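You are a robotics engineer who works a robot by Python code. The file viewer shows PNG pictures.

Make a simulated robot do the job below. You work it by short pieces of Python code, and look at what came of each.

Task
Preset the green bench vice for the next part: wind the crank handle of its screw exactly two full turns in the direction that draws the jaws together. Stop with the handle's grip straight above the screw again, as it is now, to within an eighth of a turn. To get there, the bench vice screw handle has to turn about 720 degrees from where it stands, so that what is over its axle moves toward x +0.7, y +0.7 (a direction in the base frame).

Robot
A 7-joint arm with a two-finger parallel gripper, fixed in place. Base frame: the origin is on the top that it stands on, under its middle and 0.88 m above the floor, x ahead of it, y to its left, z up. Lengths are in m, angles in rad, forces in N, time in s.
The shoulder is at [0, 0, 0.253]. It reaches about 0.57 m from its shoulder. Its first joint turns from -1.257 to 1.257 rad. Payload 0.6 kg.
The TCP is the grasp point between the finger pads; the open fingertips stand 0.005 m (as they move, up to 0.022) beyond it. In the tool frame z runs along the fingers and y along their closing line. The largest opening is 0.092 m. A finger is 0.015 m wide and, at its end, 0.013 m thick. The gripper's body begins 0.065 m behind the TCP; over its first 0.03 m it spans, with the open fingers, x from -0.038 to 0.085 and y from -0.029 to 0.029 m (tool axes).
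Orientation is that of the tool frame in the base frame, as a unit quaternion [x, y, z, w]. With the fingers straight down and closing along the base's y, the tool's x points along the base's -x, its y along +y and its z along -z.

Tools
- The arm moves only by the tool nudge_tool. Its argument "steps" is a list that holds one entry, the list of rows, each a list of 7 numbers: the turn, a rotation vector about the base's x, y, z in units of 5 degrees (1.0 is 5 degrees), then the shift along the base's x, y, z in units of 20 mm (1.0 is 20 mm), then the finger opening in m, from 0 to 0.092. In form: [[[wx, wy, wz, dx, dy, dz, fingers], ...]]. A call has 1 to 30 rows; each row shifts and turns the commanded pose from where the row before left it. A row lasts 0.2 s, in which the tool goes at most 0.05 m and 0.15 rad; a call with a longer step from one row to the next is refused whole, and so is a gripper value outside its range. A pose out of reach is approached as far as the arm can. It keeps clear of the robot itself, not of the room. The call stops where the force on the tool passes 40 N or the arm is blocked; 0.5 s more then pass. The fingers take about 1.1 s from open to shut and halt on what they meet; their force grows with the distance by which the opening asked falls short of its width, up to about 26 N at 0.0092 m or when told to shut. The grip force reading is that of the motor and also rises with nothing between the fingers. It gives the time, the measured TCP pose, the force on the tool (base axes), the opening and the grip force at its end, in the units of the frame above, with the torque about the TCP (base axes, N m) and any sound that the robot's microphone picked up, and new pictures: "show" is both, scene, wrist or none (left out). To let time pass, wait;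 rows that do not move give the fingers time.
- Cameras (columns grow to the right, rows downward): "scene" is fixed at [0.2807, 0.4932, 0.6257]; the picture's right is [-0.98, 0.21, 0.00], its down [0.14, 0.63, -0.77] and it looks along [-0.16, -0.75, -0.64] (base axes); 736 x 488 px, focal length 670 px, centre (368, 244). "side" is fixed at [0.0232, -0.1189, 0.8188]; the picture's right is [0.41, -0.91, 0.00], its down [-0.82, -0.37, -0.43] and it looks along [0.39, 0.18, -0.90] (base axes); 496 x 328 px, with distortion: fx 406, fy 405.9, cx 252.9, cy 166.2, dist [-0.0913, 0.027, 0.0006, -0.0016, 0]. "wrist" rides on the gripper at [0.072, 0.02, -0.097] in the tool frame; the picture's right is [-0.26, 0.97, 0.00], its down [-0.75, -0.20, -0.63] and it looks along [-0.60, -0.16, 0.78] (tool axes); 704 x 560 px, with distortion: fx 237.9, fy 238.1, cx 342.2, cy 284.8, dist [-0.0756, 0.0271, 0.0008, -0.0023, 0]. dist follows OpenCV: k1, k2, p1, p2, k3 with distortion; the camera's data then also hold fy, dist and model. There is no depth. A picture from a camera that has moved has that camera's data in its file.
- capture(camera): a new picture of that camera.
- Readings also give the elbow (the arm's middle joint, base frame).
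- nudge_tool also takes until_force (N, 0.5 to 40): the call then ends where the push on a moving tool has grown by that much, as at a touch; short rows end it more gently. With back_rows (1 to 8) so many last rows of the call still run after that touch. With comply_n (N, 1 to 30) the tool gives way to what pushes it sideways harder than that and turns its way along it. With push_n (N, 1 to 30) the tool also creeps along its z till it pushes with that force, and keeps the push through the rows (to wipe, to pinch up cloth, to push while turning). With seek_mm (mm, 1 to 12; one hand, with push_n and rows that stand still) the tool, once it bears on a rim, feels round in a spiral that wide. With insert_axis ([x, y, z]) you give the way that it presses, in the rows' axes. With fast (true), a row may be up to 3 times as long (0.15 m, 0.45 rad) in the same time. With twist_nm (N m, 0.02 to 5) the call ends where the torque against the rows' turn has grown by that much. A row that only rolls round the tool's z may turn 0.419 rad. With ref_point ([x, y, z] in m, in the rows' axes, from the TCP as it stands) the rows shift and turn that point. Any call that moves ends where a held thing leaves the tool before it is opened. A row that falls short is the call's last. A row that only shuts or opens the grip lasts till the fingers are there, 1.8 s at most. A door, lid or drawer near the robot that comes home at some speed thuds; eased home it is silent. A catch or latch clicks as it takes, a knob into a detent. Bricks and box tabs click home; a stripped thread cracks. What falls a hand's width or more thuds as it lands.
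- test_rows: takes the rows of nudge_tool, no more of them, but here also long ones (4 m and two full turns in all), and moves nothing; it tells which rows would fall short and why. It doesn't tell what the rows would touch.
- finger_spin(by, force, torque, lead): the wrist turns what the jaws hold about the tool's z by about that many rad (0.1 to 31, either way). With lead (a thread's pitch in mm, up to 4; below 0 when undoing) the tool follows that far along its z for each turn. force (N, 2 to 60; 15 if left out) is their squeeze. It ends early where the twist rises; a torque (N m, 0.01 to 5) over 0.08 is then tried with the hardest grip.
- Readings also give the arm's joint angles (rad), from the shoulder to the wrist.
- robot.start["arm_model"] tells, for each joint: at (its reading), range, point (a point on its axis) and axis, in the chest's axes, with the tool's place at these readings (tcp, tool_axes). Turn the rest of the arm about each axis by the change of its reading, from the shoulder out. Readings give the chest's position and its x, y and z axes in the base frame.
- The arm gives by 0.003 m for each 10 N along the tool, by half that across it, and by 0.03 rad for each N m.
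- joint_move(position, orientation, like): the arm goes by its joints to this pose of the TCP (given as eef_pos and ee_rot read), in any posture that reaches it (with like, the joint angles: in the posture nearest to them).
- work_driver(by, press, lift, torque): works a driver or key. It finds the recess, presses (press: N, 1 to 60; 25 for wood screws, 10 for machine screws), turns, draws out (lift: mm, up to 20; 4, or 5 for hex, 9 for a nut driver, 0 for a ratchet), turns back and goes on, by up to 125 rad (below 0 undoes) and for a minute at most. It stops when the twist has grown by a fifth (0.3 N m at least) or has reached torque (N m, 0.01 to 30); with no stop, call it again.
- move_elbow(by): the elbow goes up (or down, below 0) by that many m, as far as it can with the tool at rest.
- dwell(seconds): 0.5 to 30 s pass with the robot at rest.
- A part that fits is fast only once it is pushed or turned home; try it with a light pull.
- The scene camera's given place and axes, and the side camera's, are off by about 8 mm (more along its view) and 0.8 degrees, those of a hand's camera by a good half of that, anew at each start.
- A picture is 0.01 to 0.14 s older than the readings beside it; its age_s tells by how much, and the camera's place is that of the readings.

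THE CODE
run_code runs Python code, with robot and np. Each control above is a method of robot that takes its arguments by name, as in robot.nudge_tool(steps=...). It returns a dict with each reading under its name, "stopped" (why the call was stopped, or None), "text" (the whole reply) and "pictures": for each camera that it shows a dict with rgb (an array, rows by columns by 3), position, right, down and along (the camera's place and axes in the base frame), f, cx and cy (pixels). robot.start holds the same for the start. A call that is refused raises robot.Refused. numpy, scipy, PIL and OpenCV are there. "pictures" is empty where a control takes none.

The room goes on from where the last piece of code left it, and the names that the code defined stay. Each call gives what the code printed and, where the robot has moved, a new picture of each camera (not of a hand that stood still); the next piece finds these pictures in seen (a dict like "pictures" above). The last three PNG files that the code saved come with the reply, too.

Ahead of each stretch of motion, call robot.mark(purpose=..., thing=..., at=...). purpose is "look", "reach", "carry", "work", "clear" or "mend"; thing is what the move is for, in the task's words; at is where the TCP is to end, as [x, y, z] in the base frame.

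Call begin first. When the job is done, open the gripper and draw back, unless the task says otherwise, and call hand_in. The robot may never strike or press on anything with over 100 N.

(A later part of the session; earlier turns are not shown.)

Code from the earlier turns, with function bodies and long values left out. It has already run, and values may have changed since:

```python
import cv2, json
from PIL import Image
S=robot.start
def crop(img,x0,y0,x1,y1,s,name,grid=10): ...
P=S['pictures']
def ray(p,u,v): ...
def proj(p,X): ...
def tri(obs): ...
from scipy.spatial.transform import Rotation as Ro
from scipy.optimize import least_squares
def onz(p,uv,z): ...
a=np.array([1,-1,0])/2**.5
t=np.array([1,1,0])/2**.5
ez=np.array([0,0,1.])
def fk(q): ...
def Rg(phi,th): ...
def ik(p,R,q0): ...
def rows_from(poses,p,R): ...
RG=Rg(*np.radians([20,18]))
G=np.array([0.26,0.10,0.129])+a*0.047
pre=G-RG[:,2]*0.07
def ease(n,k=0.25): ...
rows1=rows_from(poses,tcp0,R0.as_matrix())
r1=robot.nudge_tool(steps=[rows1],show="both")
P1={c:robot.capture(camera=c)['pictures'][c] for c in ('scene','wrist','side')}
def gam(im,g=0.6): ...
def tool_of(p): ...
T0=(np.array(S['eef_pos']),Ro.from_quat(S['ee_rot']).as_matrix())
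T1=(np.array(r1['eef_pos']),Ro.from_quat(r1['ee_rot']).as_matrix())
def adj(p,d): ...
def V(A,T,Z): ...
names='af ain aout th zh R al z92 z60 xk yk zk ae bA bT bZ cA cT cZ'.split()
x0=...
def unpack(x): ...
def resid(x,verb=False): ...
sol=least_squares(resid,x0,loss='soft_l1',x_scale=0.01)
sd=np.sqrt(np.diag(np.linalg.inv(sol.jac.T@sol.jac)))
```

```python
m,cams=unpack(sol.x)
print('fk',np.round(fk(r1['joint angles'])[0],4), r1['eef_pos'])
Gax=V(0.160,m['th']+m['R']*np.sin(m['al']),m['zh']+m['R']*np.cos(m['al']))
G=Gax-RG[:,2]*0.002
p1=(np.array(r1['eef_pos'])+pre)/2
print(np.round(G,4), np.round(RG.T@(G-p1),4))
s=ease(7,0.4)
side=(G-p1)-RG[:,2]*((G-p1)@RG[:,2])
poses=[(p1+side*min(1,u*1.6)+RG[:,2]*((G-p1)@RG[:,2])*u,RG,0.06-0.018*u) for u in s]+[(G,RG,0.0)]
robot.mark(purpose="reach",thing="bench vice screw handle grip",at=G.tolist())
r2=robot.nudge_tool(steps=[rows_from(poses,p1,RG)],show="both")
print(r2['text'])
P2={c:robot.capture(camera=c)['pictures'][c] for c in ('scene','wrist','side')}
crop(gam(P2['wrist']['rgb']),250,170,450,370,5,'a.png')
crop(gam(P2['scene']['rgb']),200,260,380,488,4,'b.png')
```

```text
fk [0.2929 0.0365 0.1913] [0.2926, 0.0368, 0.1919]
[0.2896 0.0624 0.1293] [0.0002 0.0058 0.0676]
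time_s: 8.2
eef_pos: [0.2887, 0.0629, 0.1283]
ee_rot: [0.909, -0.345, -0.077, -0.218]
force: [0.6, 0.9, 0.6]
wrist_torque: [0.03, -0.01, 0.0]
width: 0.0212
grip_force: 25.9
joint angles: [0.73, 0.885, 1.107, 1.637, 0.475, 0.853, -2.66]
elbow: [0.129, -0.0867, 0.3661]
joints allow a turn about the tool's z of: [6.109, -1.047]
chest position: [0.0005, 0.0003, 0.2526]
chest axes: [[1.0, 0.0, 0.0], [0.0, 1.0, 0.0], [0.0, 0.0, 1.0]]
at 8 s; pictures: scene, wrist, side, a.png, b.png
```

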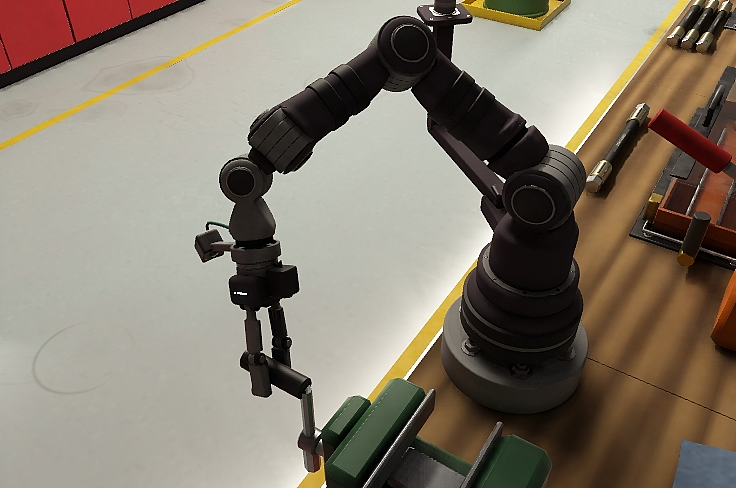

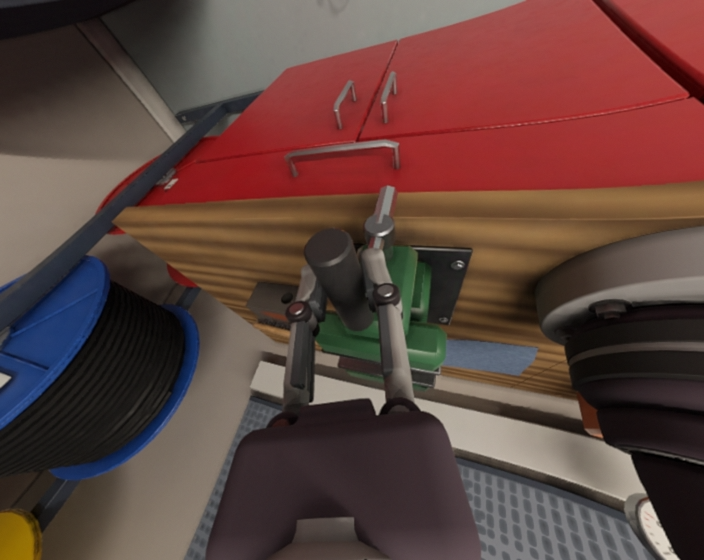

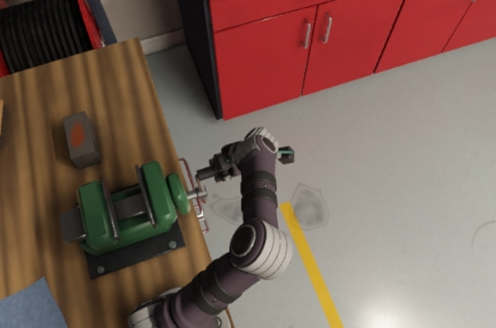

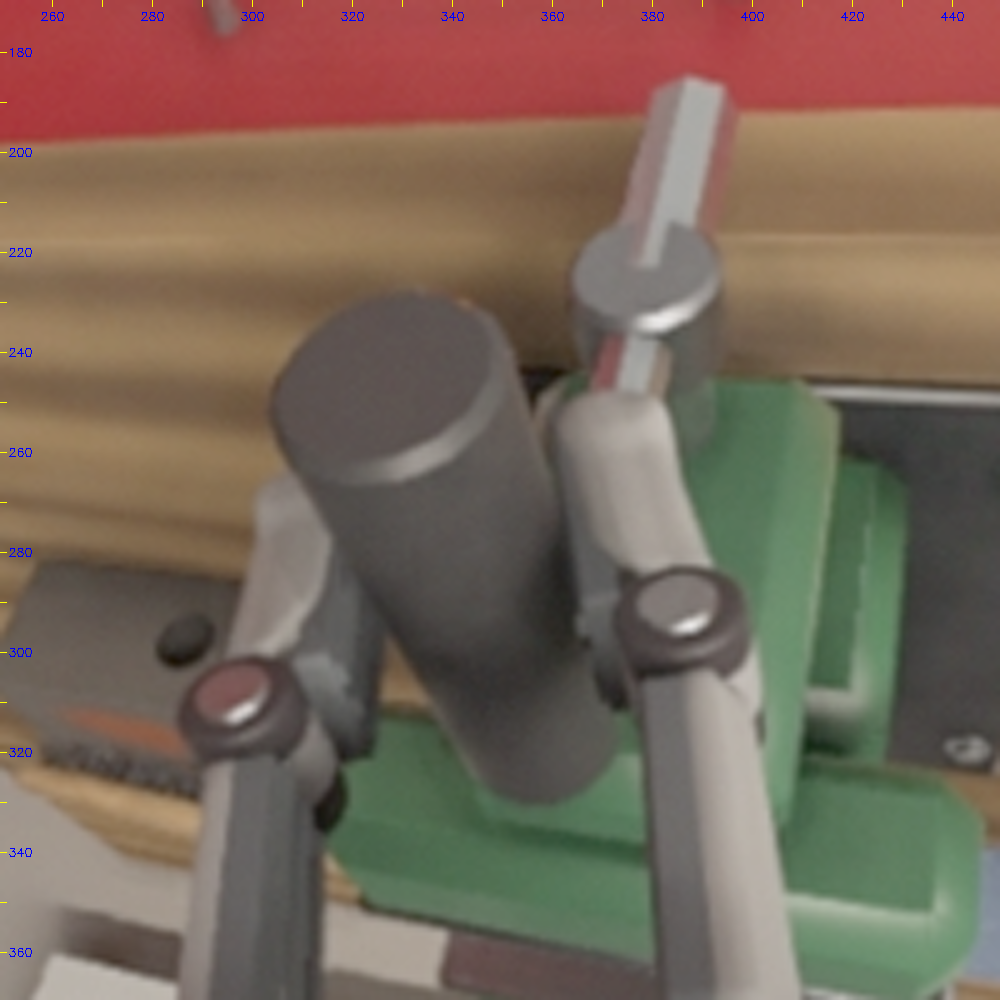

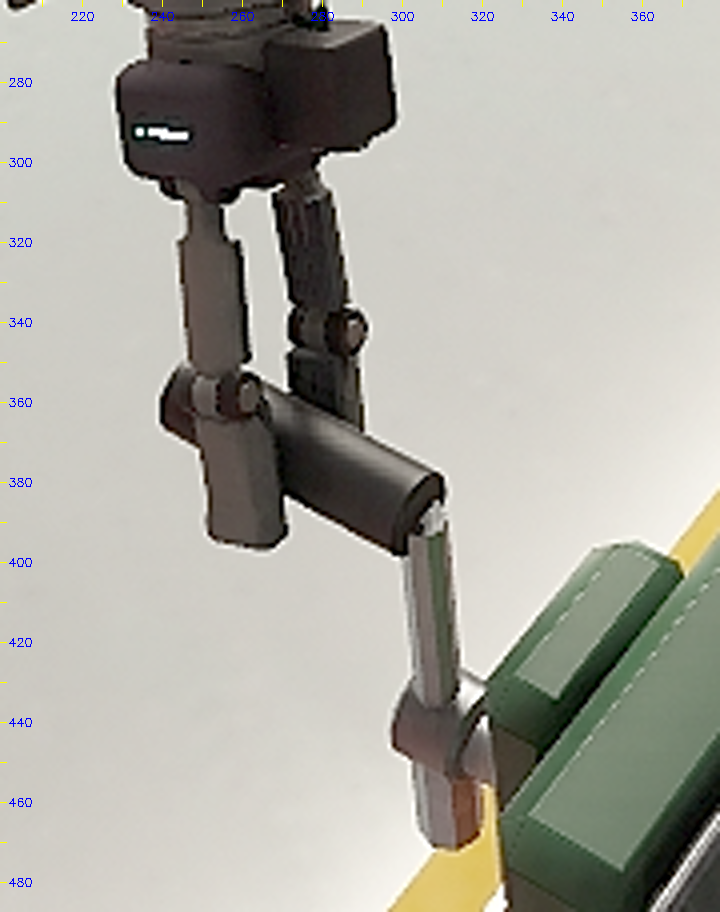

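```python
crop(gam(P2['wrist']['rgb']),420,235,490,335,8,'a.png')
def resid2(x,verb=False):
    out=list(resid(x)); m,c=unpack(x); w2=adj(P2['wrist'],x[12:18])
    gt=m['th']+m['R']*np.sin(m['al']); gz=m['zh']+m['R']*np.cos(m['al'])
    for X,uv,sg in ((V(m['aout'],gt,gz),(328,246.8),1.2),(V(m['ain'],gt,gz),(358,318.5),1.5),(V(m['af'],m['th'],m['zh']),(378.7,225),.7),(V(m['bA'],m['bT'],m['bZ']),(458,265.3),1)):
        e=proj(w2,X)[0]-uv; out.extend(e/sg)
        if verb: print(np.round(e,1))
    return np.array(out)
resid2(sol.x,True)
sol2=least_squares(resid2,sol.x,loss='soft_l1',x_scale=0.01); resid2(sol2.x,True)
sd=np.sqrt(np.diag(np.linalg.inv(sol2.jac.T@sol2.jac)))
for k,v,e in list(zip(names,sol2.x[18:],sd[18:]))[:7]: print(k,round(v,4),round(e,4))
print(np.round(fk(r2['joint angles'])[0],4))
```

```text
[-0.7  3.7]
[-0.1  0.3]
[0.1 0.5]
[-1.3 -0.3]
[-0.5  2.4]
[ 0.1 -0.4]
[0.  0.1]
[-0.8 -0.2]
af 0.1224 0.0012
ain 0.1176 0.0009
aout 0.1875 0.0008
th 0.2493 0.0007
zh 0.0464 0.0021
R 0.0802 0.0012
al 0.0052 0.0072
[0.2894 0.0636 0.128 ]
at 8 s; pictures: a.png
```

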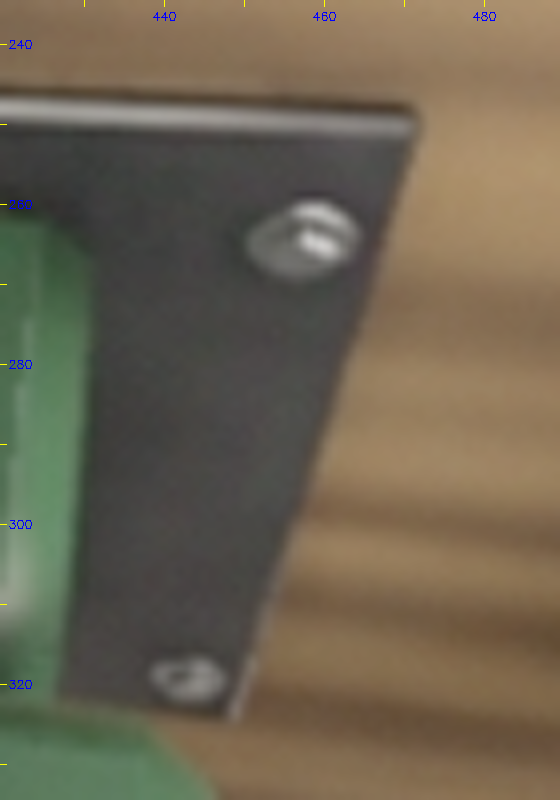

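```python
Rr=0.080; al0=0.005
state=dict(al=al0,off=np.zeros(3))
def circ(al,R=None): 
    R=Rr if R is None else R
    return R*(ez*(np.cos(al)-np.cos(al0))+t*(np.sin(al)-np.sin(al0)))
log=[]
def wind(to_deg,n,k=0.12,corr=None,**kw):
    a1=np.radians(to_deg); a0=state['al']; o0=state['off']; o1=o0 if corr is None else o0+corr
    s=ease(n,k)
    poses=[(circ(a0+(a1-a0)*u)+o0+(o1-o0)*u,RG,0.0) for u in s]
    rows=rows_from(poses,state.get('p',np.zeros(3)),RG)
    robot.mark(purpose="work",thing="bench vice screw handle",at=(G+poses[-1][0]).tolist())
    r=robot.nudge_tool(steps=[rows],show="both",**kw)
    state.update(al=a1,off=o1,p=poses[-1][0])
    print(r['text'])
    F=np.array(r['force']); rad=ez*np.cos(a1)+t*np.sin(a1); tan=-ez*np.sin(a1)+t*np.cos(a1)
    d=np.array(r['eef_pos'])-np.array(r2['eef_pos'])-poses[-1][0]
    print('F rad,tan,ax',np.round([F@rad,F@tan,F@a],1),'err',np.round([d@rad,d@tan,d@a],4),'Ta',round(np.array(r['wrist_torque'])@a,3))
    log.append((to_deg,r))
    crop(gam(r['pictures']['wrist']['rgb']),250,170,450,370,4,'a.png')
    return r
r3=wind(90,13,0.2)
```

```text
time_s: 11.3
eef_pos: [0.3469, 0.1206, 0.0498]
ee_rot: [0.91, -0.346, -0.077, -0.216]
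force: [12.8, 11.4, 6.0]
wrist_torque: [-0.14, 0.34, 0.02]
width: 0.0209
grip_force: 26.3
joint angles: [0.201, 1.271, 0.792, 1.03, 0.442, 0.855, -2.693]
elbow: [0.1851, -0.0205, 0.2969]
joints allow a turn about the tool's z of: [6.283, -1.92]
chest position: [0.0005, 0.0003, 0.2526]
chest axes: [[1.0, 0.0, 0.0001], [0.0, 1.0, 0.0], [-0.0001, 0.0, 1.0]]
F rad,tan,ax [17.1 -6.   1. ] err [ 0.0024 -0.0015  0.0004] Ta -0.339
at 11 s; pictures: scene, wrist, side, a.png
```

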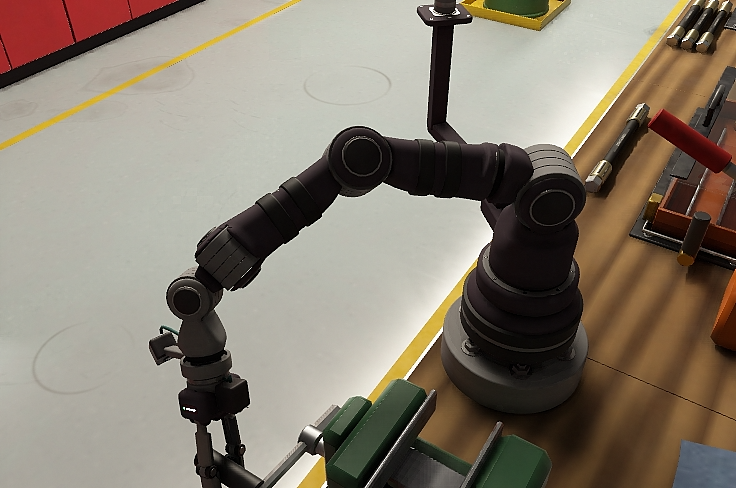

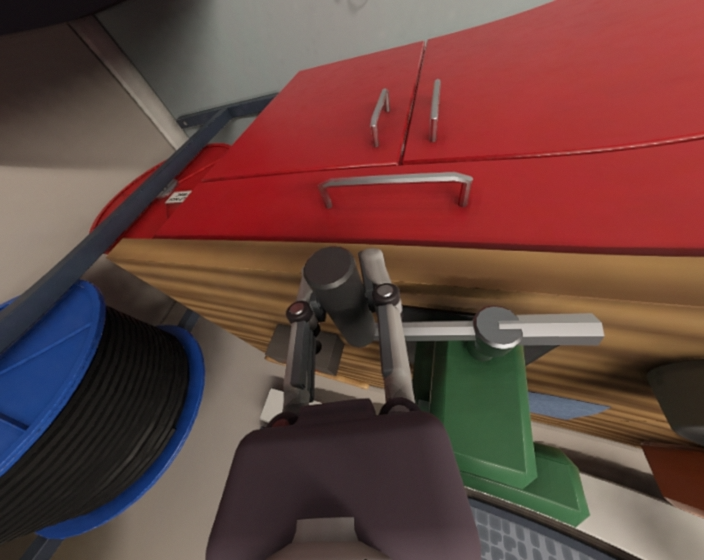

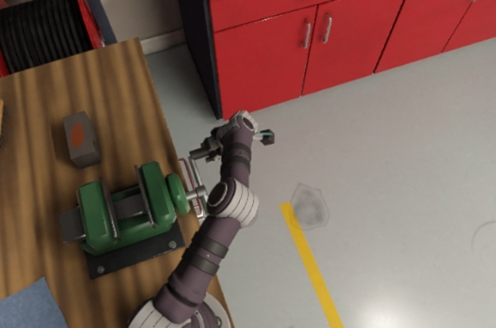

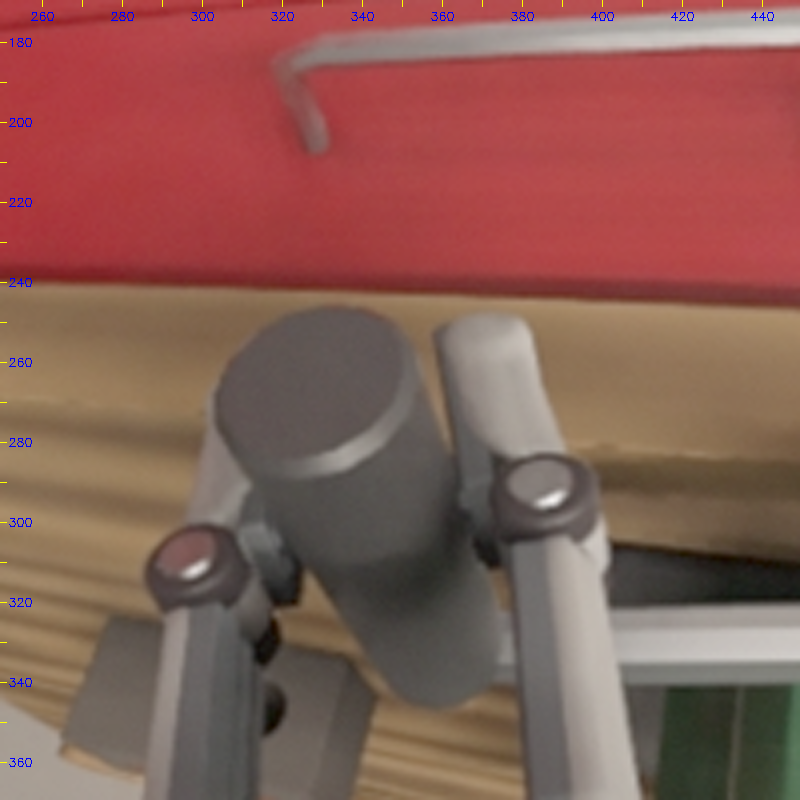

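```python
xs=sol2.x; m,cams=unpack(xs)
u_=-(-ez*np.cos(np.radians(20))+t*np.sin(np.radians(20))); v_=t*np.cos(np.radians(20))+ez*np.sin(np.radians(20))
def meas(r,Fuv,Iuv=None,Huv=None):
    w=adj(r['pictures']['wrist'],xs[12:18]); p=np.array(r['eef_pos']); Rm=Ro.from_quat(r['ee_rot']).as_matrix()
    def ona(uv,A):
        o,d=ray(w,*uv); return o+d*(A-o@a)/(d@a)
    out={}
    for nm,uv,A in (('F',Fuv,m['aout']),('I',Iuv,m['ain']),('H',Huv,m['af'])):
        if uv is None: continue
        X=ona(uv,A); out[nm]=X
        print(nm,'t,z',np.round([X@t,X[2]],4),'u,v in hand',np.round([(X-p)@u_,(X-p)@v_],4),'angle',round(np.degrees(np.arctan2(X@t-m['th'],X[2]-m['zh'])),1),'R',round(np.hypot(X@t-m['th'],X[2]-m['zh']),4))
    return out
meas(r2,(328,246.8),(358,318.5),(378.7,225))
meas(r3,(328.5,266.3),(359,334),(497.5,328.5))
crop(gam(r3['pictures']['wrist']['rgb']),440,280,620,380,5,'a.png')
crop(gam(r3['pictures']['scene']['rgb']),170,380,370,488,5,'b.png')

import itertools
def simulate(Hfun,a0,a1,s0,mu,N,ts,dC=(0,0),dR=0,rg=0.0105,step=1.0,al_start=None):
    # 2D in (t,z); Hfun(deg)-> hand position relative to nominal hub
    U=np.array([u_@t,u_[2]]);W=np.array([v_@t,v_[2]]);K=3000*np.outer(U,U)+6000*np.outer(W,W)
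    Rk=0.08+dR; al=np.radians(a0 if al_start is None else al_start); s=s0; out=[]; Fv=0
    for dg in np.arange(a0,a1+1e-6,step):
        H=Hfun(dg)
        for it in range(2):
            er=np.array([np.sin(al),np.cos(al)]);et=np.array([np.cos(al),-np.sin(al)])
            de=np.array(dC)+Rk*er-s*U-H
            J=np.c_[Rk*et,-U]; A=J.T@K@J+np.diag([0.08**2*60,60]); b=-J.T@K@de
            if abs(Fv)<2*N: Np,Nm=N+Fv/2,N-Fv/2
            else: Np,Nm=max(Fv,0),max(-Fv,0)
            L=np.array([[1,0],[rg,1],[-rg,1.]]); c=np.array([ts,mu*Nm,mu*Np])
            cand=[np.zeros(2)]
            for sg in SG: cand.append(np.linalg.solve(A,b-(c*sg)@L))
            for dvec in (np.array([0,1.]),np.array([1,-rg]),np.array([1,rg])):
                for sg in (1,-1):
                    dd=dvec*sg; k=(b@dd-c@np.abs(L@dd))/(dd@A@dd)
                    if k>0:cand.append(dd*k)
            cand=np.array(cand); E=0.5*np.einsum('ij,jk,ik->i',cand,A,cand)-cand@b+np.abs(cand@L.T)@c
            dx=cand[E.argmin()]; al+=dx[0]; s+=dx[1]
            er=np.array([np.sin(al),np.cos(al)]);et=np.array([np.cos(al),-np.sin(al)])
            F=K@(np.array(dC)+Rk*er-s*U-H); Fv=0.5*Fv+0.5*(F@W)
        out.append((dg,np.degrees(al),s,F@er,-F@et,np.linalg.norm(F)))
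    return np.array(out)
SG=[np.array(x) for x in ((1,1,-1),(1,1,1),(1,-1,-1),(-1,-1,1),(-1,1,1),(-1,-1,-1))]
H0=lambda dg:0.08*np.array([np.sin(np.radians(dg)),np.cos(np.radians(dg))])
for mu in (0.4,0.7,1.0):
    for ts in (0.05,0.15,0.3):
        print(mu,ts,np.round(simulate(H0,0,90,0,mu,26,ts)[-1],4))
```

```text
F t,z [0.2499 0.1253] u,v in hand [-0.0032  0.0002] angle 0.4 R 0.0789
I t,z [0.2497 0.1269] u,v in hand [-0.0017  0.0006] angle 0.3 R 0.0805
H t,z [0.2494 0.0464] u,v in hand [-0.0773 -0.0273] angle 143.7 R 0.0001
F t,z [0.3293 0.0585] u,v in hand [0.0086 0.0018] angle 81.4 R 0.0809
I t,z [0.3293 0.0604] u,v in hand [0.0104 0.0024] angle 80.1 R 0.0812
H t,z [0.2515 0.047 ] u,v in hand [ 0.0244 -0.0753] angle 76.4 R 0.0022
0.4 0.05 [9.00000e+01 8.42392e+01 7.90000e-03 1.39516e+01 2.75560e+00 1.42211e+01]
0.4 0.15 [9.00000e+01 8.36368e+01 8.40000e-03 1.49363e+01 3.82150e+00 1.54174e+01]
0.4 0.3 [9.00000e+01 8.28553e+01 9.00000e-03 1.61131e+01 5.42550e+00 1.70020e+01]
0.7 0.05 [9.00000e+01 8.41282e+01 7.60000e-03 1.38538e+01 4.07070e+00 1.44395e+01]
0.7 0.15 [9.00000e+01 8.37021e+01 7.90000e-03 1.44869e+01 5.11860e+00 1.53645e+01]
0.7 0.3 [9.00000e+01 8.31235e+01 8.20000e-03 1.52897e+01 6.69850e+00 1.66926e+01]
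1.0 0.05 [9.00000e+01 8.41402e+01 7.20000e-03 1.34953e+01 5.39350e+00 1.45331e+01]
1.0 0.15 [9.00000e+01 8.38178e+01 7.30000e-03 1.39230e+01 6.43280e+00 1.53372e+01]
1.0 0.3 [9.00000e+01 8.33705e+01 7.40000e-03 1.44796e+01 8.00000e+00 1.65426e+01]
at 11 s; pictures: a.png, b.png
```

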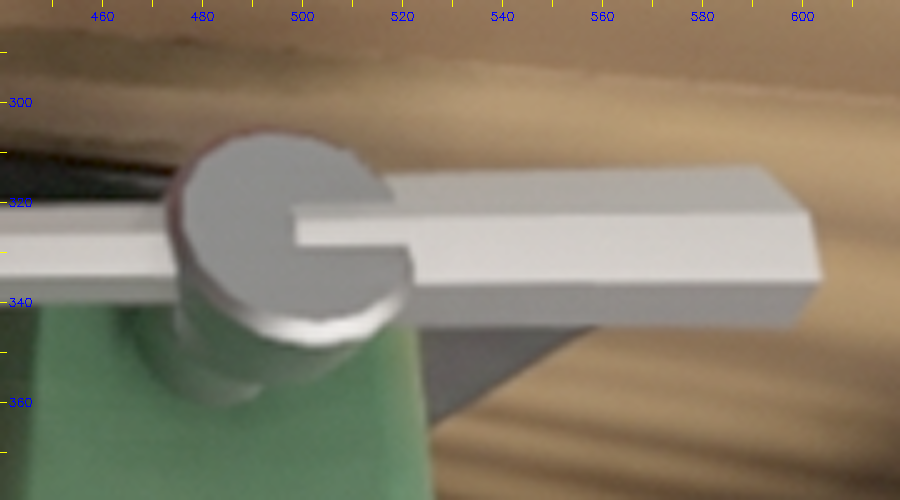

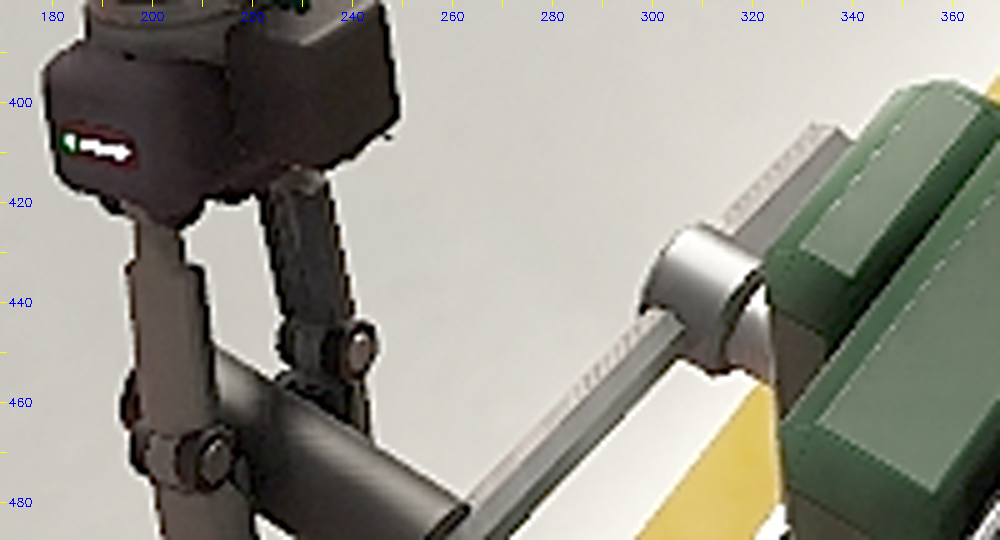

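```python
U2=np.array([u_@t,u_[2]])
def mkplan(g1,g2,rate,b1,b2,smid=-0.003):
    amp=rate*np.radians(g2-g1)/2
    gg=np.arange(-360,1081,1.0); ph=(gg-g1)%360; w=g2-g1
    sp=np.interp(ph,[0,w,180,180+w,360],[-amp,amp,amp,-amp,-amp])
    ph2=(gg-g1)%180
    bb=np.interp(ph2,[0,w*0.4,w,w+30,180-25,180],[b1,0,b2,b2*0.3,b1*0.6,b1])
    from scipy.ndimage import gaussian_filter1d as gf
    sp=gf(sp,6)+smid; bb=gf(bb,6)
    sf=lambda dg:np.interp(dg+20,gg,sp); bf=lambda dg:np.interp(dg+20,gg,bb)
    Hf=lambda dg:(0.08+bf(dg))*np.array([np.sin(np.radians(dg)),np.cos(np.radians(dg))])-sf(dg)*U2
    return Hf,sf,bf
rng=np.random.default_rng(0)
cases=[(rng.uniform(.4,1.1),rng.uniform(.05,.3),rng.uniform(-.0012,.0012,2),rng.uniform(-.001,.002)) for _ in range(14)]
import time; t0=time.time()
for N in (13,):
  for prm in ((70,145,.0105,0,0),(75,155,.0105,0,0),(75,155,.0105,.001,-.001),(65,155,.0105,0,0),(65,155,.0105,.001,-.001),(75,155,.0105,.002,-.001),(60,160,.0105,.001,-.001),(70,160,.0105,.0015,0)):
    Hf,sf,bf=mkplan(*prm); res=[]
    for mu,ts,dC,dR in cases:
        o=simulate(Hf,81,540,sf(81),mu,N,ts,dC,dR,step=2); res.append((o[:,2].min(),o[:,2].max(),o[:,5].max(),o[:,5].mean()))
    res=np.array(res); print(N,prm,np.round([res[:,0].min(),res[:,1].max()],4),np.round([res[:,2].max(),res[:,2].mean(),res[:,3].mean()],1),round(time.time()-t0))
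```

```text
13 (70, 145, 0.0105, 0, 0) [-0.0171  0.0154] [56.  23.7  8.1] 2
13 (75, 155, 0.0105, 0, 0) [-0.0166  0.0166] [55.6 24.4  8.3] 4
13 (75, 155, 0.0105, 0.001, -0.001) [-0.0223  0.0195] [61.1 28.9  8.5] 6
13 (65, 155, 0.0105, 0, 0) [-0.0159  0.0159] [56.  21.3  7.7] 9
13 (65, 155, 0.0105, 0.001, -0.001) [-0.0202  0.0191] [61.9 23.5  7.9] 11
13 (75, 155, 0.0105, 0.002, -0.001) [-0.0246  0.021 ] [64.2 33.7  9.5] 13
13 (60, 160, 0.0105, 0.001, -0.001) [-0.0196  0.0187] [61.1 22.2  7.7] 15
13 (70, 160, 0.0105, 0.0015, 0) [-0.0242  0.0214] [65.7 26.4  7.9] 18
at 11 s; pictures: none, as the robot has not moved
```

```python
def simv(H,degs,s0,mu,N,ts,dC,dR,rg,al_start):
    # H: (B,T,2); all params (B,)
    B=len(mu);U=U2;W=np.array([v_@t,v_[2]]);ku,kw=3000,5500
    Rk=0.08+dR; al=al_start.copy(); s=s0.copy(); Fv=np.zeros(B); out=np.zeros((B,len(degs),5))
    for i in range(len(degs)):
        for it in range(2):
            sn,cs=np.sin(al),np.cos(al)
            de=dC+Rk[:,None]*np.c_[sn,cs]-s[:,None]*U-H[:,i]
            du,dw=de@U,de@W; et=np.c_[cs,-sn]; ju,jw=Rk*(et@U),Rk*(et@W)
            A11=ku*ju**2+kw*jw**2+0.08**2*60;A12=-ku*ju;A22=ku+60
            b1=-(ku*ju*du+kw*jw*dw);b2=ku*du
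            Np=np.where(abs(Fv)<2*N,N+Fv/2,np.maximum(Fv,0));Nm=np.where(abs(Fv)<2*N,N-Fv/2,np.maximum(-Fv,0))
            c1,c2,c3=ts,mu*Nm,mu*Np; det=A11*A22-A12**2
            diss=lambda x,y:c1*abs(x)+c2*abs(rg*x+y)+c3*abs(-rg*x+y)
            X=[np.zeros(B)];Y=[np.zeros(B)]
            for g1,g2,g3 in SG:
                r1_=b1-(g1*c1+g2*c2*rg-g3*c3*rg);r2_=b2-(g2*c2+g3*c3)
                X.append((A22*r1_-A12*r2_)/det);Y.append((A11*r2_-A12*r1_)/det)
            for x,y in ((0*rg,1+0*rg),(1+0*rg,-rg),(1+0*rg,rg)):
                bd=b1*x+b2*y;k=np.sign(bd)*np.maximum(abs(bd)-diss(x,y),0)/(A11*x*x+2*A12*x*y+A22*y*y)
                X.append(k*x);Y.append(k*y)
            X=np.array(X);Y=np.array(Y)
            E=0.5*(A11*X*X+2*A12*X*Y+A22*Y*Y)-b1*X-b2*Y+diss(X,Y);j=E.argmin(0)
            al=al+X[j,np.arange(B)];s=s+Y[j,np.arange(B)]
            er=np.c_[np.sin(al),np.cos(al)];de=dC+Rk[:,None]*er-s[:,None]*U-H[:,i]
            Fu,Fw=ku*(de@U),kw*(de@W);Fv=0.5*Fv+0.5*Fw
        F=Fu[:,None]*U+Fw[:,None]*W
        out[:,i]=np.c_[np.degrees(al),s,(F*er).sum(1),-(F[:,0]*er[:,1]-F[:,1]*er[:,0]),np.hypot(Fu,Fw)]
    return out
from scipy.interpolate import CubicSpline
nk=9
def plan2(x):
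    # radial bias (period 180 in crank angle) and centre offset along u
    kk=np.linspace(0,180,nk+1); cs=CubicSpline(kk,np.r_[x,x[0]]*1e-3,bc_type='periodic')
    return lambda dg:(0.08+cs(np.asarray(dg)%180))[...,None]*np.stack([np.sin(np.radians(dg)),np.cos(np.radians(dg))],-1)+0.003*U2
nc=24
MU=rng.uniform(.45,1.1,nc);TS=rng.uniform(.05,.25,nc);DC=rng.uniform(-.001,.001,(nc,2));DR=rng.uniform(-.0007,.0015,nc);RGR=rng.uniform(.0102,.0115,nc)
degs=np.arange(-20,400,3.0)
def evalp(Xs,N):
    H=np.repeat(np.array([plan2(x)(degs) for x in Xs]),nc,0);k=len(Xs)
    o=simv(H,degs,np.full(k*nc,-0.003),np.tile(MU,k),N,np.tile(TS,k),np.tile(DC,(k,1)),np.tile(DR,k),np.tile(RGR,k),np.full(k*nc,np.radians(-20.))).reshape(k,nc,len(degs),5)
    return o[:,:,10:]
def cost(o):
    fm=o[...,4].max(2); sm=np.abs(o[...,1]+0.003).max(2)*1000
    return (fm**3).mean(1)**(1/3)+2*np.maximum(sm-9,0).mean(1)+2*np.maximum(sm.max(1)-12,0)
best={}
t0=time.time()
for N in (13,9):
    mean=np.zeros(nk);cov=np.eye(nk)*4
    for g in range(22):
        Xs=rng.multivariate_normal(mean,cov,70);c=cost(evalp(Xs,N))+0.15*np.abs(np.roll(Xs,1,1)-2*Xs+np.roll(Xs,-1,1)).sum(1);el=Xs[np.argsort(c)[:14]]
        cov=0.5*cov+0.5*((el-mean).T@(el-mean))/len(el);mean=el.mean(0)
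    o=evalp([mean],N)[0];best[N]=mean
    print(N,np.round(mean,1),'F',np.round(np.sort(o[...,4].max(1)),0),'s',np.round([o[...,1].min(),o[...,1].max()],4),round(time.time()-t0))
    for i in range(17,len(degs)-10,5)[:13]: print('  ',degs[10:][i],np.round(o[:,i].mean(0)*[1,1000,1,1,1],1),np.round(o[:,i].std(0)*[1,1000,1,1,1],1))
```

```text
13 [ 2.3  1.2  5.   0.1 -0.9  0.7  3.7  5.6  3.6] F [11. 11. 12. 12. 12. 12. 12. 13. 14. 14. 14. 15. 15. 16. 16. 16. 16. 17.
 17. 18. 19. 19. 20. 21.] s [-0.0146  0.0081] 18
   61.0 [64.  -8.7  7.7  3.9  9. ] [1.2 1.9 3.2 0.9 2.2]
   76.0 [77.4 -6.1  8.   3.8  9.7] [1.1 1.9 5.3 0.9 3.6]
   91.0 [90.6 -3.6  4.5  4.1  8.3] [0.9 1.9 6.8 0.9 4. ]
   106.0 [104.1  -1.1   2.9   4.3   8.2] [0.6 1.9 7.6 0.8 4.1]
   121.0 [118.3   1.6   2.8   4.4   8.5] [0.5 2.  7.9 0.7 4.1]
   136.0 [133.5   3.9   5.5   4.7   8.9] [0.4 1.5 6.1 0.8 3.4]
   151.0 [149.8   3.3   7.2   5.1   8.9] [0.5 1.  3.  0.9 2.8]
   166.0 [165.6   0.9   4.1   5.1   6.6] [0.4 0.9 1.8 0.9 1.8]
   181.0 [180.9  -0.5   1.8   5.1   5.4] [0.5 0.8 0.9 1.  1.1]
   196.0 [195.6  -2.1   0.3   5.1   5.1] [0.6 0.9 0.6 1.  1. ]
   211.0 [212.4   0.6  -5.1   4.5   6.8] [0.8 1.  1.  1.  0.8]
   226.0 [229.7   3.8  -6.1   4.3   7.8] [1.  1.  2.5 1.1 1.7]
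   241.0 [244.1   2.7   7.1   3.9   8.6] [1.5 1.9 3.9 0.9 3. ]
9 [-2.4 -6.2 -1.4  2.8  2.7 -0.4  2.3  2.6  1. ] F [14. 15. 15. 15. 16. 16. 17. 18. 18. 18. 18. 19. 19. 19. 20. 20. 20. 21.
 22. 22. 25. 28. 28. 29.] s [-0.0131  0.0071] 42
   61.0 [ 59.9  -1.9 -13.5   2.3  13.7] [0.9 1.3 3.  1.  2.9]
   76.0 [ 76.6  -5.  -14.5   2.4  14.8] [0.8 1.4 4.8 1.1 4.6]
   91.0 [92.5 -6.9 -5.9  3.5  9.6] [1.4 2.7 8.1 1.  4.6]
   106.0 [106.4  -5.2  -1.2   3.4  10.7] [ 1.4  3.6 11.5  0.8  5.5]
   121.0 [120.   -2.5  -3.7   3.3  11.4] [ 1.   3.5 11.7  0.9  5.7]
   136.0 [134.8  -0.7   0.8   3.6   8.6] [0.6 2.4 8.5 1.  3.5]
   151.0 [150.3  -0.6   4.1   4.    6.3] [0.4 1.  3.3 0.9 2.3]
   166.0 [165.5  -2.4   3.2   4.1   5.3] [0.4 0.8 1.3 0.9 1.4]
   181.0 [179.8  -5.    4.1   3.8   5.7] [0.5 0.8 1.3 0.8 1.4]
   196.0 [193.1  -7.6   9.7   2.7  10.1] [0.5 0.8 1.7 0.8 1.7]
   211.0 [206.5 -10.    0.    3.8   4.4] [0.6 0.8 2.1 0.8 0.9]
   226.0 [222.9  -7.4  -7.9   3.1   8.6] [0.9 1.  1.7 1.  1.5]
   241.0 [240.   -4.2 -13.9   2.2  14.2] [1.1 1.  3.7 1.2 3.5]
at 11 s; pictures: none, as the robot has not moved
```

```python
from scipy.ndimage import gaussian_filter1d as gf
def plan3(x,full=False):
    g1,g2,rate,b1,bm,b2=x; rate*=1e-3
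    amp=rate*np.radians(g2-g1)/2; gg=np.arange(-360,1081,1.0); w=g2-g1
    sp=gf(np.interp((gg-g1)%360,[0,w,180,180+w,360],[-amp,amp,amp,-amp,-amp]),7)-0.003
    bb=gf(np.interp((gg-g1)%180,[0,w/2,w,(w+180)/2,180],[b1,bm,b2,0,b1]),8)*1e-3
    sf=lambda dg:np.interp(np.asarray(dg)+20,gg,sp); bf=lambda dg:np.interp(np.asarray(dg)+20,gg,bb)
    Hf=lambda dg:(0.08+bf(dg))[...,None]*np.stack([np.sin(np.radians(dg)),np.cos(np.radians(dg))],-1)-sf(dg)[...,None]*U2
    return (Hf,sf,bf) if full else Hf
plan2=plan3
for N in (13,):
    mean=np.array([65,150,10.5,-.5,-.5,-.5]);cov=np.diag(np.array([8,8,1,1,1,1])**2.)
    for g in range(16):
        Xs=rng.multivariate_normal(mean,cov,70);o=evalp(Xs,N);c=cost(o)+0.5*o[...,4].mean((1,2));el=Xs[np.argsort(c)[:14]]
        cov=0.5*cov+0.5*((el-mean).T@(el-mean))/len(el);mean=el.mean(0)
    o=evalp([mean],N)[0];xb=mean
    print(N,np.round(mean,1),'F',np.round(np.sort(o[...,4].max(1)),0),'s',np.round([o[...,1].min(),o[...,1].max()],4))
    Hf,sf,bf=plan3(xb,True)
    for i in range(17,len(degs)-10,5)[:13]: print('  ',degs[10:][i],round(float(sf(degs[10:][i]))*1000,1),np.round(o[:,i].mean(0)*[1,1000,1,1,1],1),np.round(o[:,i].std(0)*[1,1000,1,1,1],1))
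```

```text
13 [ 52.5 135.2  10.8   2.3  -0.9   0.2] F [ 8. 10. 10. 11. 12. 12. 12. 12. 12. 12. 14. 14. 14. 14. 15. 15. 15. 15.
 16. 16. 18. 18. 19. 20.] s [-0.0155  0.009 ]
   61.0 -5.4 [61.2 -7.4  4.   4.2  6.4] [1.  1.6 3.  1.  1.7]
   76.0 -2.6 [76.4 -4.5  6.2  4.   8.3] [0.9 1.6 5.  0.9 3.1]
   91.0 0.2 [91.4 -1.7  3.2  4.2  7.5] [0.7 1.6 6.2 0.9 3.3]
   106.0 3.0 [ 1.062e+02  1.100e+00 -1.000e-01  4.300e+00  7.300e+00] [0.5 1.7 6.8 0.8 3.4]
   121.0 4.6 [120.6   3.8   1.1   4.4   7.7] [0.4 1.7 6.9 0.7 3.2]
   136.0 4.8 [135.2   5.9   6.3   4.8   9. ] [0.4 1.3 5.2 0.8 3.2]
   151.0 4.8 [150.3   6.2   6.6   5.1   8.4] [0.4 1.  2.6 0.9 2.5]
   166.0 4.8 [165.4   5.6   3.9   5.1   6.4] [0.4 0.9 1.5 1.  1.6]
   181.0 4.8 [180.5   5.8   1.9   5.1   5.4] [0.5 0.8 0.9 1.  1.2]
   196.0 4.8 [195.9   6.3   0.3   5.1   5.1] [0.6 0.9 0.6 1.  1. ]
   211.0 4.4 [211.3   6.5  -1.2   5.1   5.2] [0.9 1.2 0.5 1.  0.9]
   226.0 2.2 [226.3   4.1  -0.6   4.9   5.1] [1.1 1.4 1.4 0.9 0.9]
   241.0 -0.6 [241.3   1.3   3.5   4.3   6.4] [1.1 1.4 3.7 0.9 1.9]
at 11 s; pictures: none, as the robot has not moved
```

```python
Crel=-0.0025*u_-0.08*(ez*np.cos(al0)+t*np.sin(al0))
def Hrel(dg): 
    h=Hf(np.array(float(dg))); return Crel+t*h[0]+ez*h[1]
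p=state['p']; tgt=Hrel(81)
print(np.round([(tgt-p)@u_,(tgt-p)@v_],4))
dv=(tgt-p)@v_; du=(tgt-p)@u_
WG=0.0172
poses=[(p+v_*dv,RG,0.027),(p+v_*dv,RG,0.027),(p+v_*dv,RG,0.027),(p+v_*dv+u_*du*0.5,RG,0.027),(tgt,RG,0.027),(tgt,RG,0.027),(tgt,RG,WG)]
robot.mark(purpose="mend",thing="bench vice screw handle grip",at=(G+tgt).tolist())
r4=robot.nudge_tool(steps=[rows_from(poses,p,RG)],show="both")
state['p']=tgt; state['dg']=81
print(r4['text'])
crop(gam(r4['pictures']['wrist']['rgb']),250,170,450,370,4,'a.png')
```

```text
[0.0114 0.0028]
time_s: 13.4
eef_pos: [0.345, 0.1192, 0.0608]
ee_rot: [0.909, -0.346, -0.076, -0.219]
force: [5.4, 4.3, 1.6]
mean force: [2.25, 1.72, 0.55]
wrist_torque: [0.05, -0.05, -0.02]
width: 0.0213
grip_force: 9.1
joint angles: [0.23, 1.229, 0.81, 1.084, 0.443, 0.85, -2.683]
elbow: [0.1848, -0.0285, 0.3026]
joints allow a turn about the tool's z of: [6.283, -1.92]
chest position: [0.0005, 0.0003, 0.2526]
chest axes: [[1.0, 0.0, 0.0], [0.0, 1.0, 0.0], [0.0, 0.0, 1.0]]
at 13 s; pictures: scene, wrist, side, a.png
```

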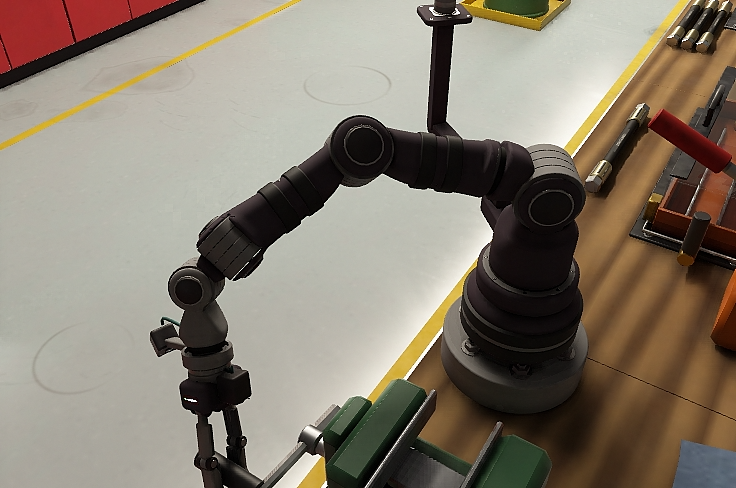

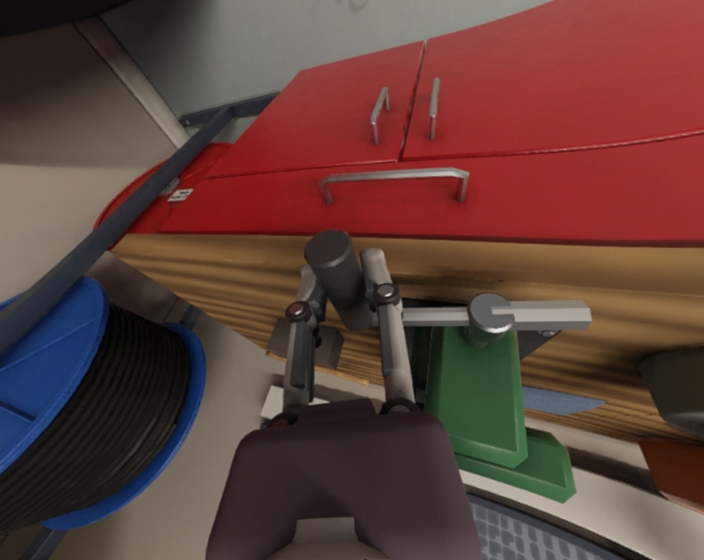

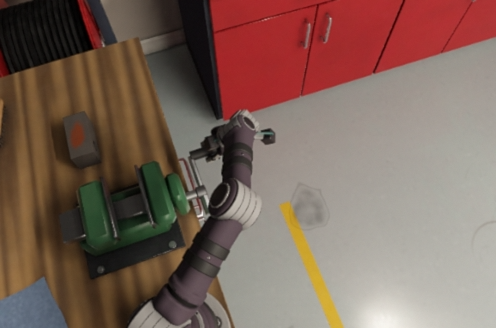

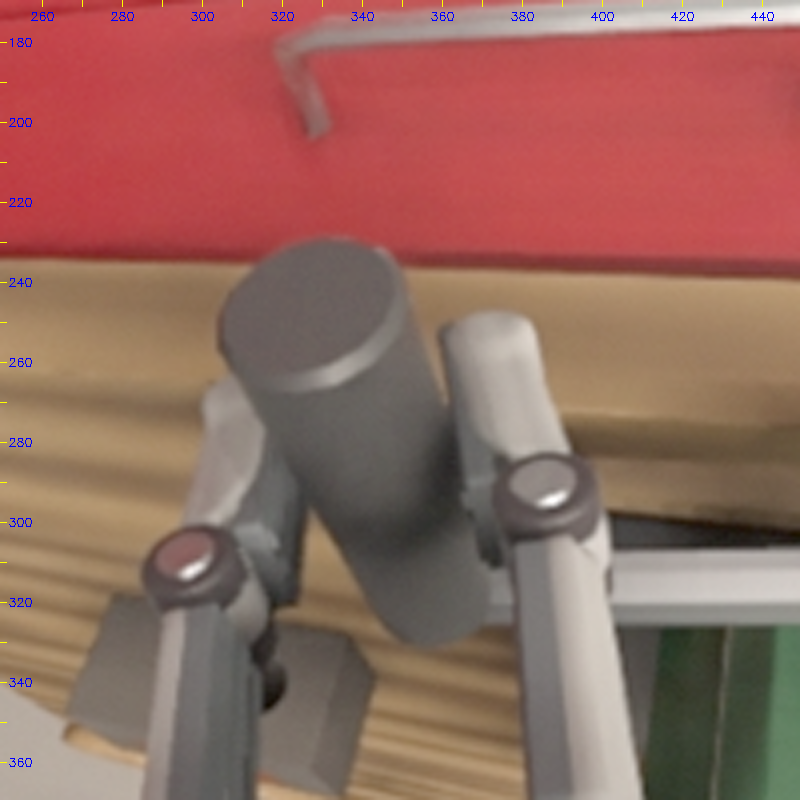

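```python
def wind(to,n,k=0.12,corr=None):
    a0=state['dg']; o0=state['off']; o1=o0 if corr is None else o0+corr
    s=ease(n,k)
    poses=[(Hrel(a0+(to-a0)*u)+o0+(o1-o0)*u,RG,WG) for u in s]
    rows=rows_from(poses,state['p'],RG)
    robot.mark(purpose="work",thing="bench vice screw handle",at=(G+poses[-1][0]).tolist())
    r=robot.nudge_tool(steps=[rows],show="both")
    state.update(dg=to,off=o1,p=poses[-1][0])
    print(r['text'],r['stopped'])
    a1=np.radians(to);F=np.array(r['force']); rad=ez*np.cos(a1)+t*np.sin(a1); tan=-ez*np.sin(a1)+t*np.cos(a1)
    d=np.array(r['eef_pos'])-np.array(r2['eef_pos'])-poses[-1][0]
    print('F rad,tan,ax',np.round([F@rad,F@tan,F@a],1),'err',np.round([d@rad,d@tan,d@a],4),'Ta',round(np.array(r['wrist_torque'])@a,3),'s plan',round(float(sf(to)),4))
    log.append((to,r))
    crop(gam(r['pictures']['wrist']['rgb']),250,170,450,420,4,'a.png')
    return r
r5=wind(205,17,0.15)
```

```text
time_s: 17.3
eef_pos: [0.2661, 0.041, -0.0318]
ee_rot: [0.909, -0.348, -0.077, -0.217]
force: [1.1, 4.3, 0.7]
wrist_torque: [-0.12, 0.05, -0.02]
width: 0.0208
grip_force: 8.9
joint angles: [0.565, 1.285, 0.539, 1.634, 0.087, 0.431, -2.796]
elbow: [0.1662, -0.0921, 0.2856]
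joints allow a turn about the tool's z of: [6.283, -1.047]
chest position: [0.0005, 0.0003, 0.2526]
chest axes: [[1.0, 0.0, 0.0], [0.0, 1.0, 0.0], [0.0, 0.0, 1.0]] None
F rad,tan,ax [-2.2 -3.2 -2.3] err [-0.0012 -0.0006 -0.0005] Ta -0.12 s plan 0.0047
at 17 s; pictures: scene, wrist, side, a.png
```

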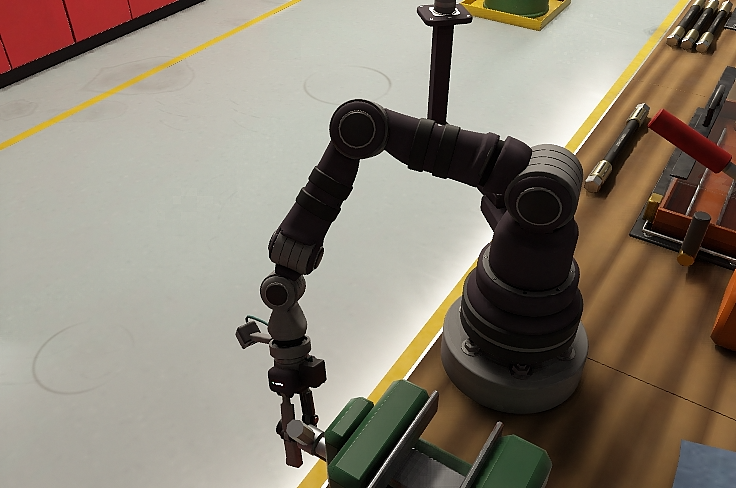

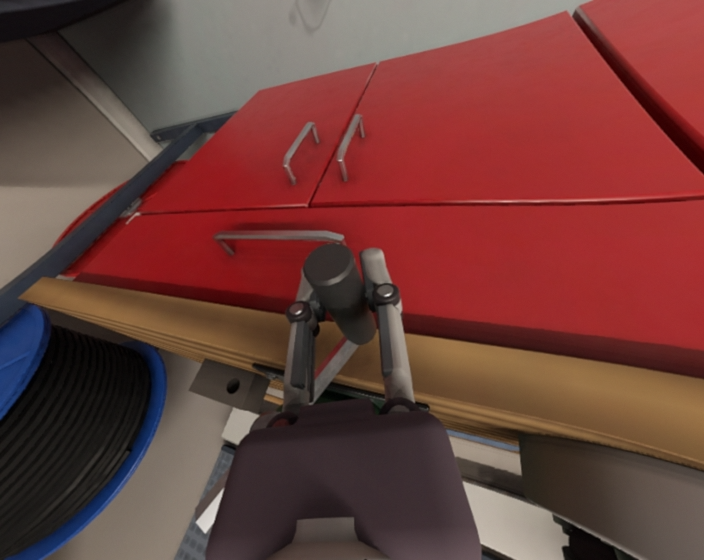

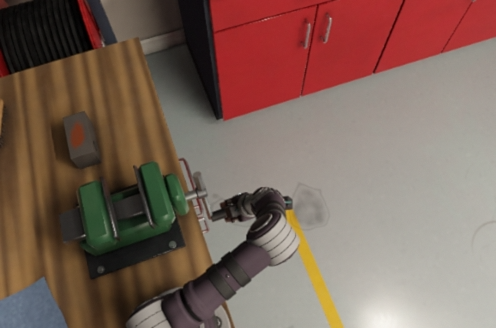

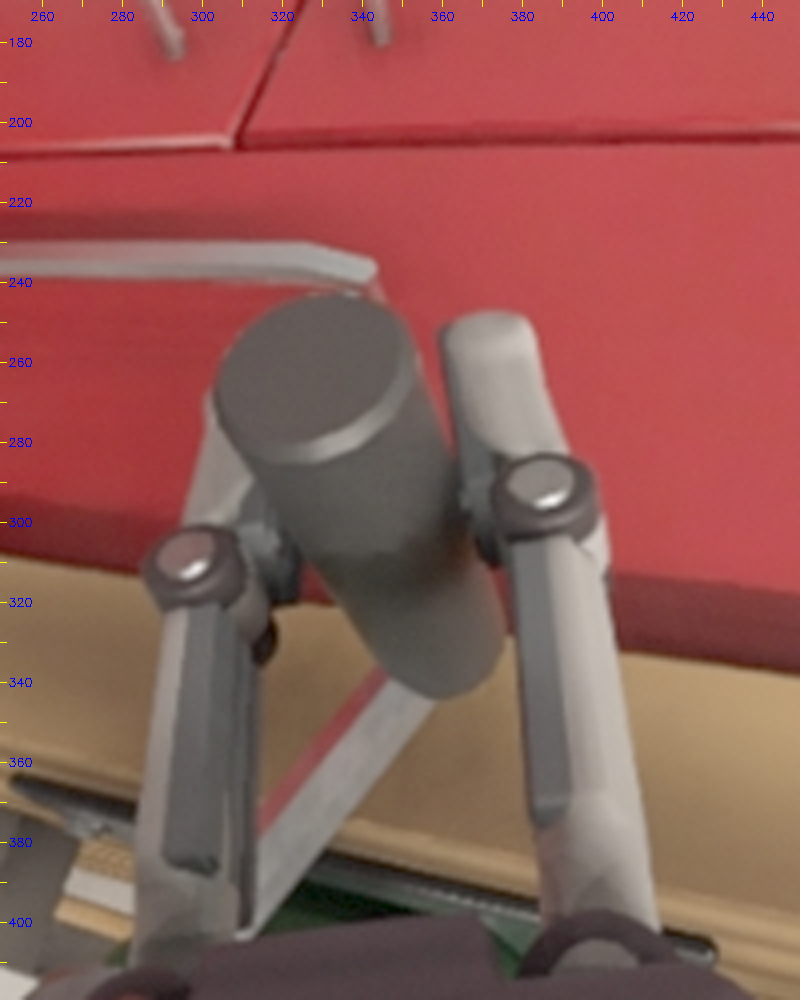

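```python
meas(r5,(328.3,263.3),(360,331.5))
def shift(imA,imB,box,pad=14):
    x0,y0,x1,y1=box
    A=cv2.resize(cv2.cvtColor(imA,cv2.COLOR_RGB2GRAY)[y0:y1,x0:x1],None,fx=8,fy=8,interpolation=cv2.INTER_CUBIC)
    B=cv2.resize(cv2.cvtColor(imB,cv2.COLOR_RGB2GRAY)[y0-pad:y1+pad,x0-pad:x1+pad],None,fx=8,fy=8,interpolation=cv2.INTER_CUBIC)
    c=cv2.matchTemplate(B,A,cv2.TM_CCOEFF_NORMED);j=np.unravel_index(c.argmax(),c.shape)
    return np.array([j[1]/8-pad,j[0]/8-pad]),round(float(c.max()),2)
def jaws(im):
    for nm,box in (('front jaw',(385,378,440,425)),('nose',(335,398,368,430)),('rear jaw',(485,418,550,470))):
        d,c=shift(P['scene']['rgb'],im,box); X=onz(cams['sc'],((box[0]+box[2])/2,(box[1]+box[3])/2),0.11)
        J=(proj(cams['sc'],X-a*0.001)-proj(cams['sc'],X))[0]
        print(nm,d,c,'inward mm',round(d@J/(J@J),2))
jaws(r5['pictures']['scene']['rgb'])
A=gam(P['scene']['rgb'])[370:488,270:560];B=gam(r5['pictures']['scene']['rgb'])[370:488,270:560]
Image.fromarray(cv2.resize(np.vstack([A,B]),None,fx=4,fy=4,interpolation=cv2.INTER_CUBIC)).save('a.png')
```

```text
F t,z [ 0.2163 -0.0249] u,v in hand [0.0068 0.0015] angle -155.2 R 0.0786
I t,z [ 0.2158 -0.0236] u,v in hand [0.0081 0.0015] angle -154.5 R 0.0777
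front jaw [3.    2.125] 0.95 inward mm 3.54
nose [3.    1.875] 0.98 inward mm 3.48
rear jaw [0. 0.] 0.99 inward mm 0.0
at 17 s; pictures: a.png
```

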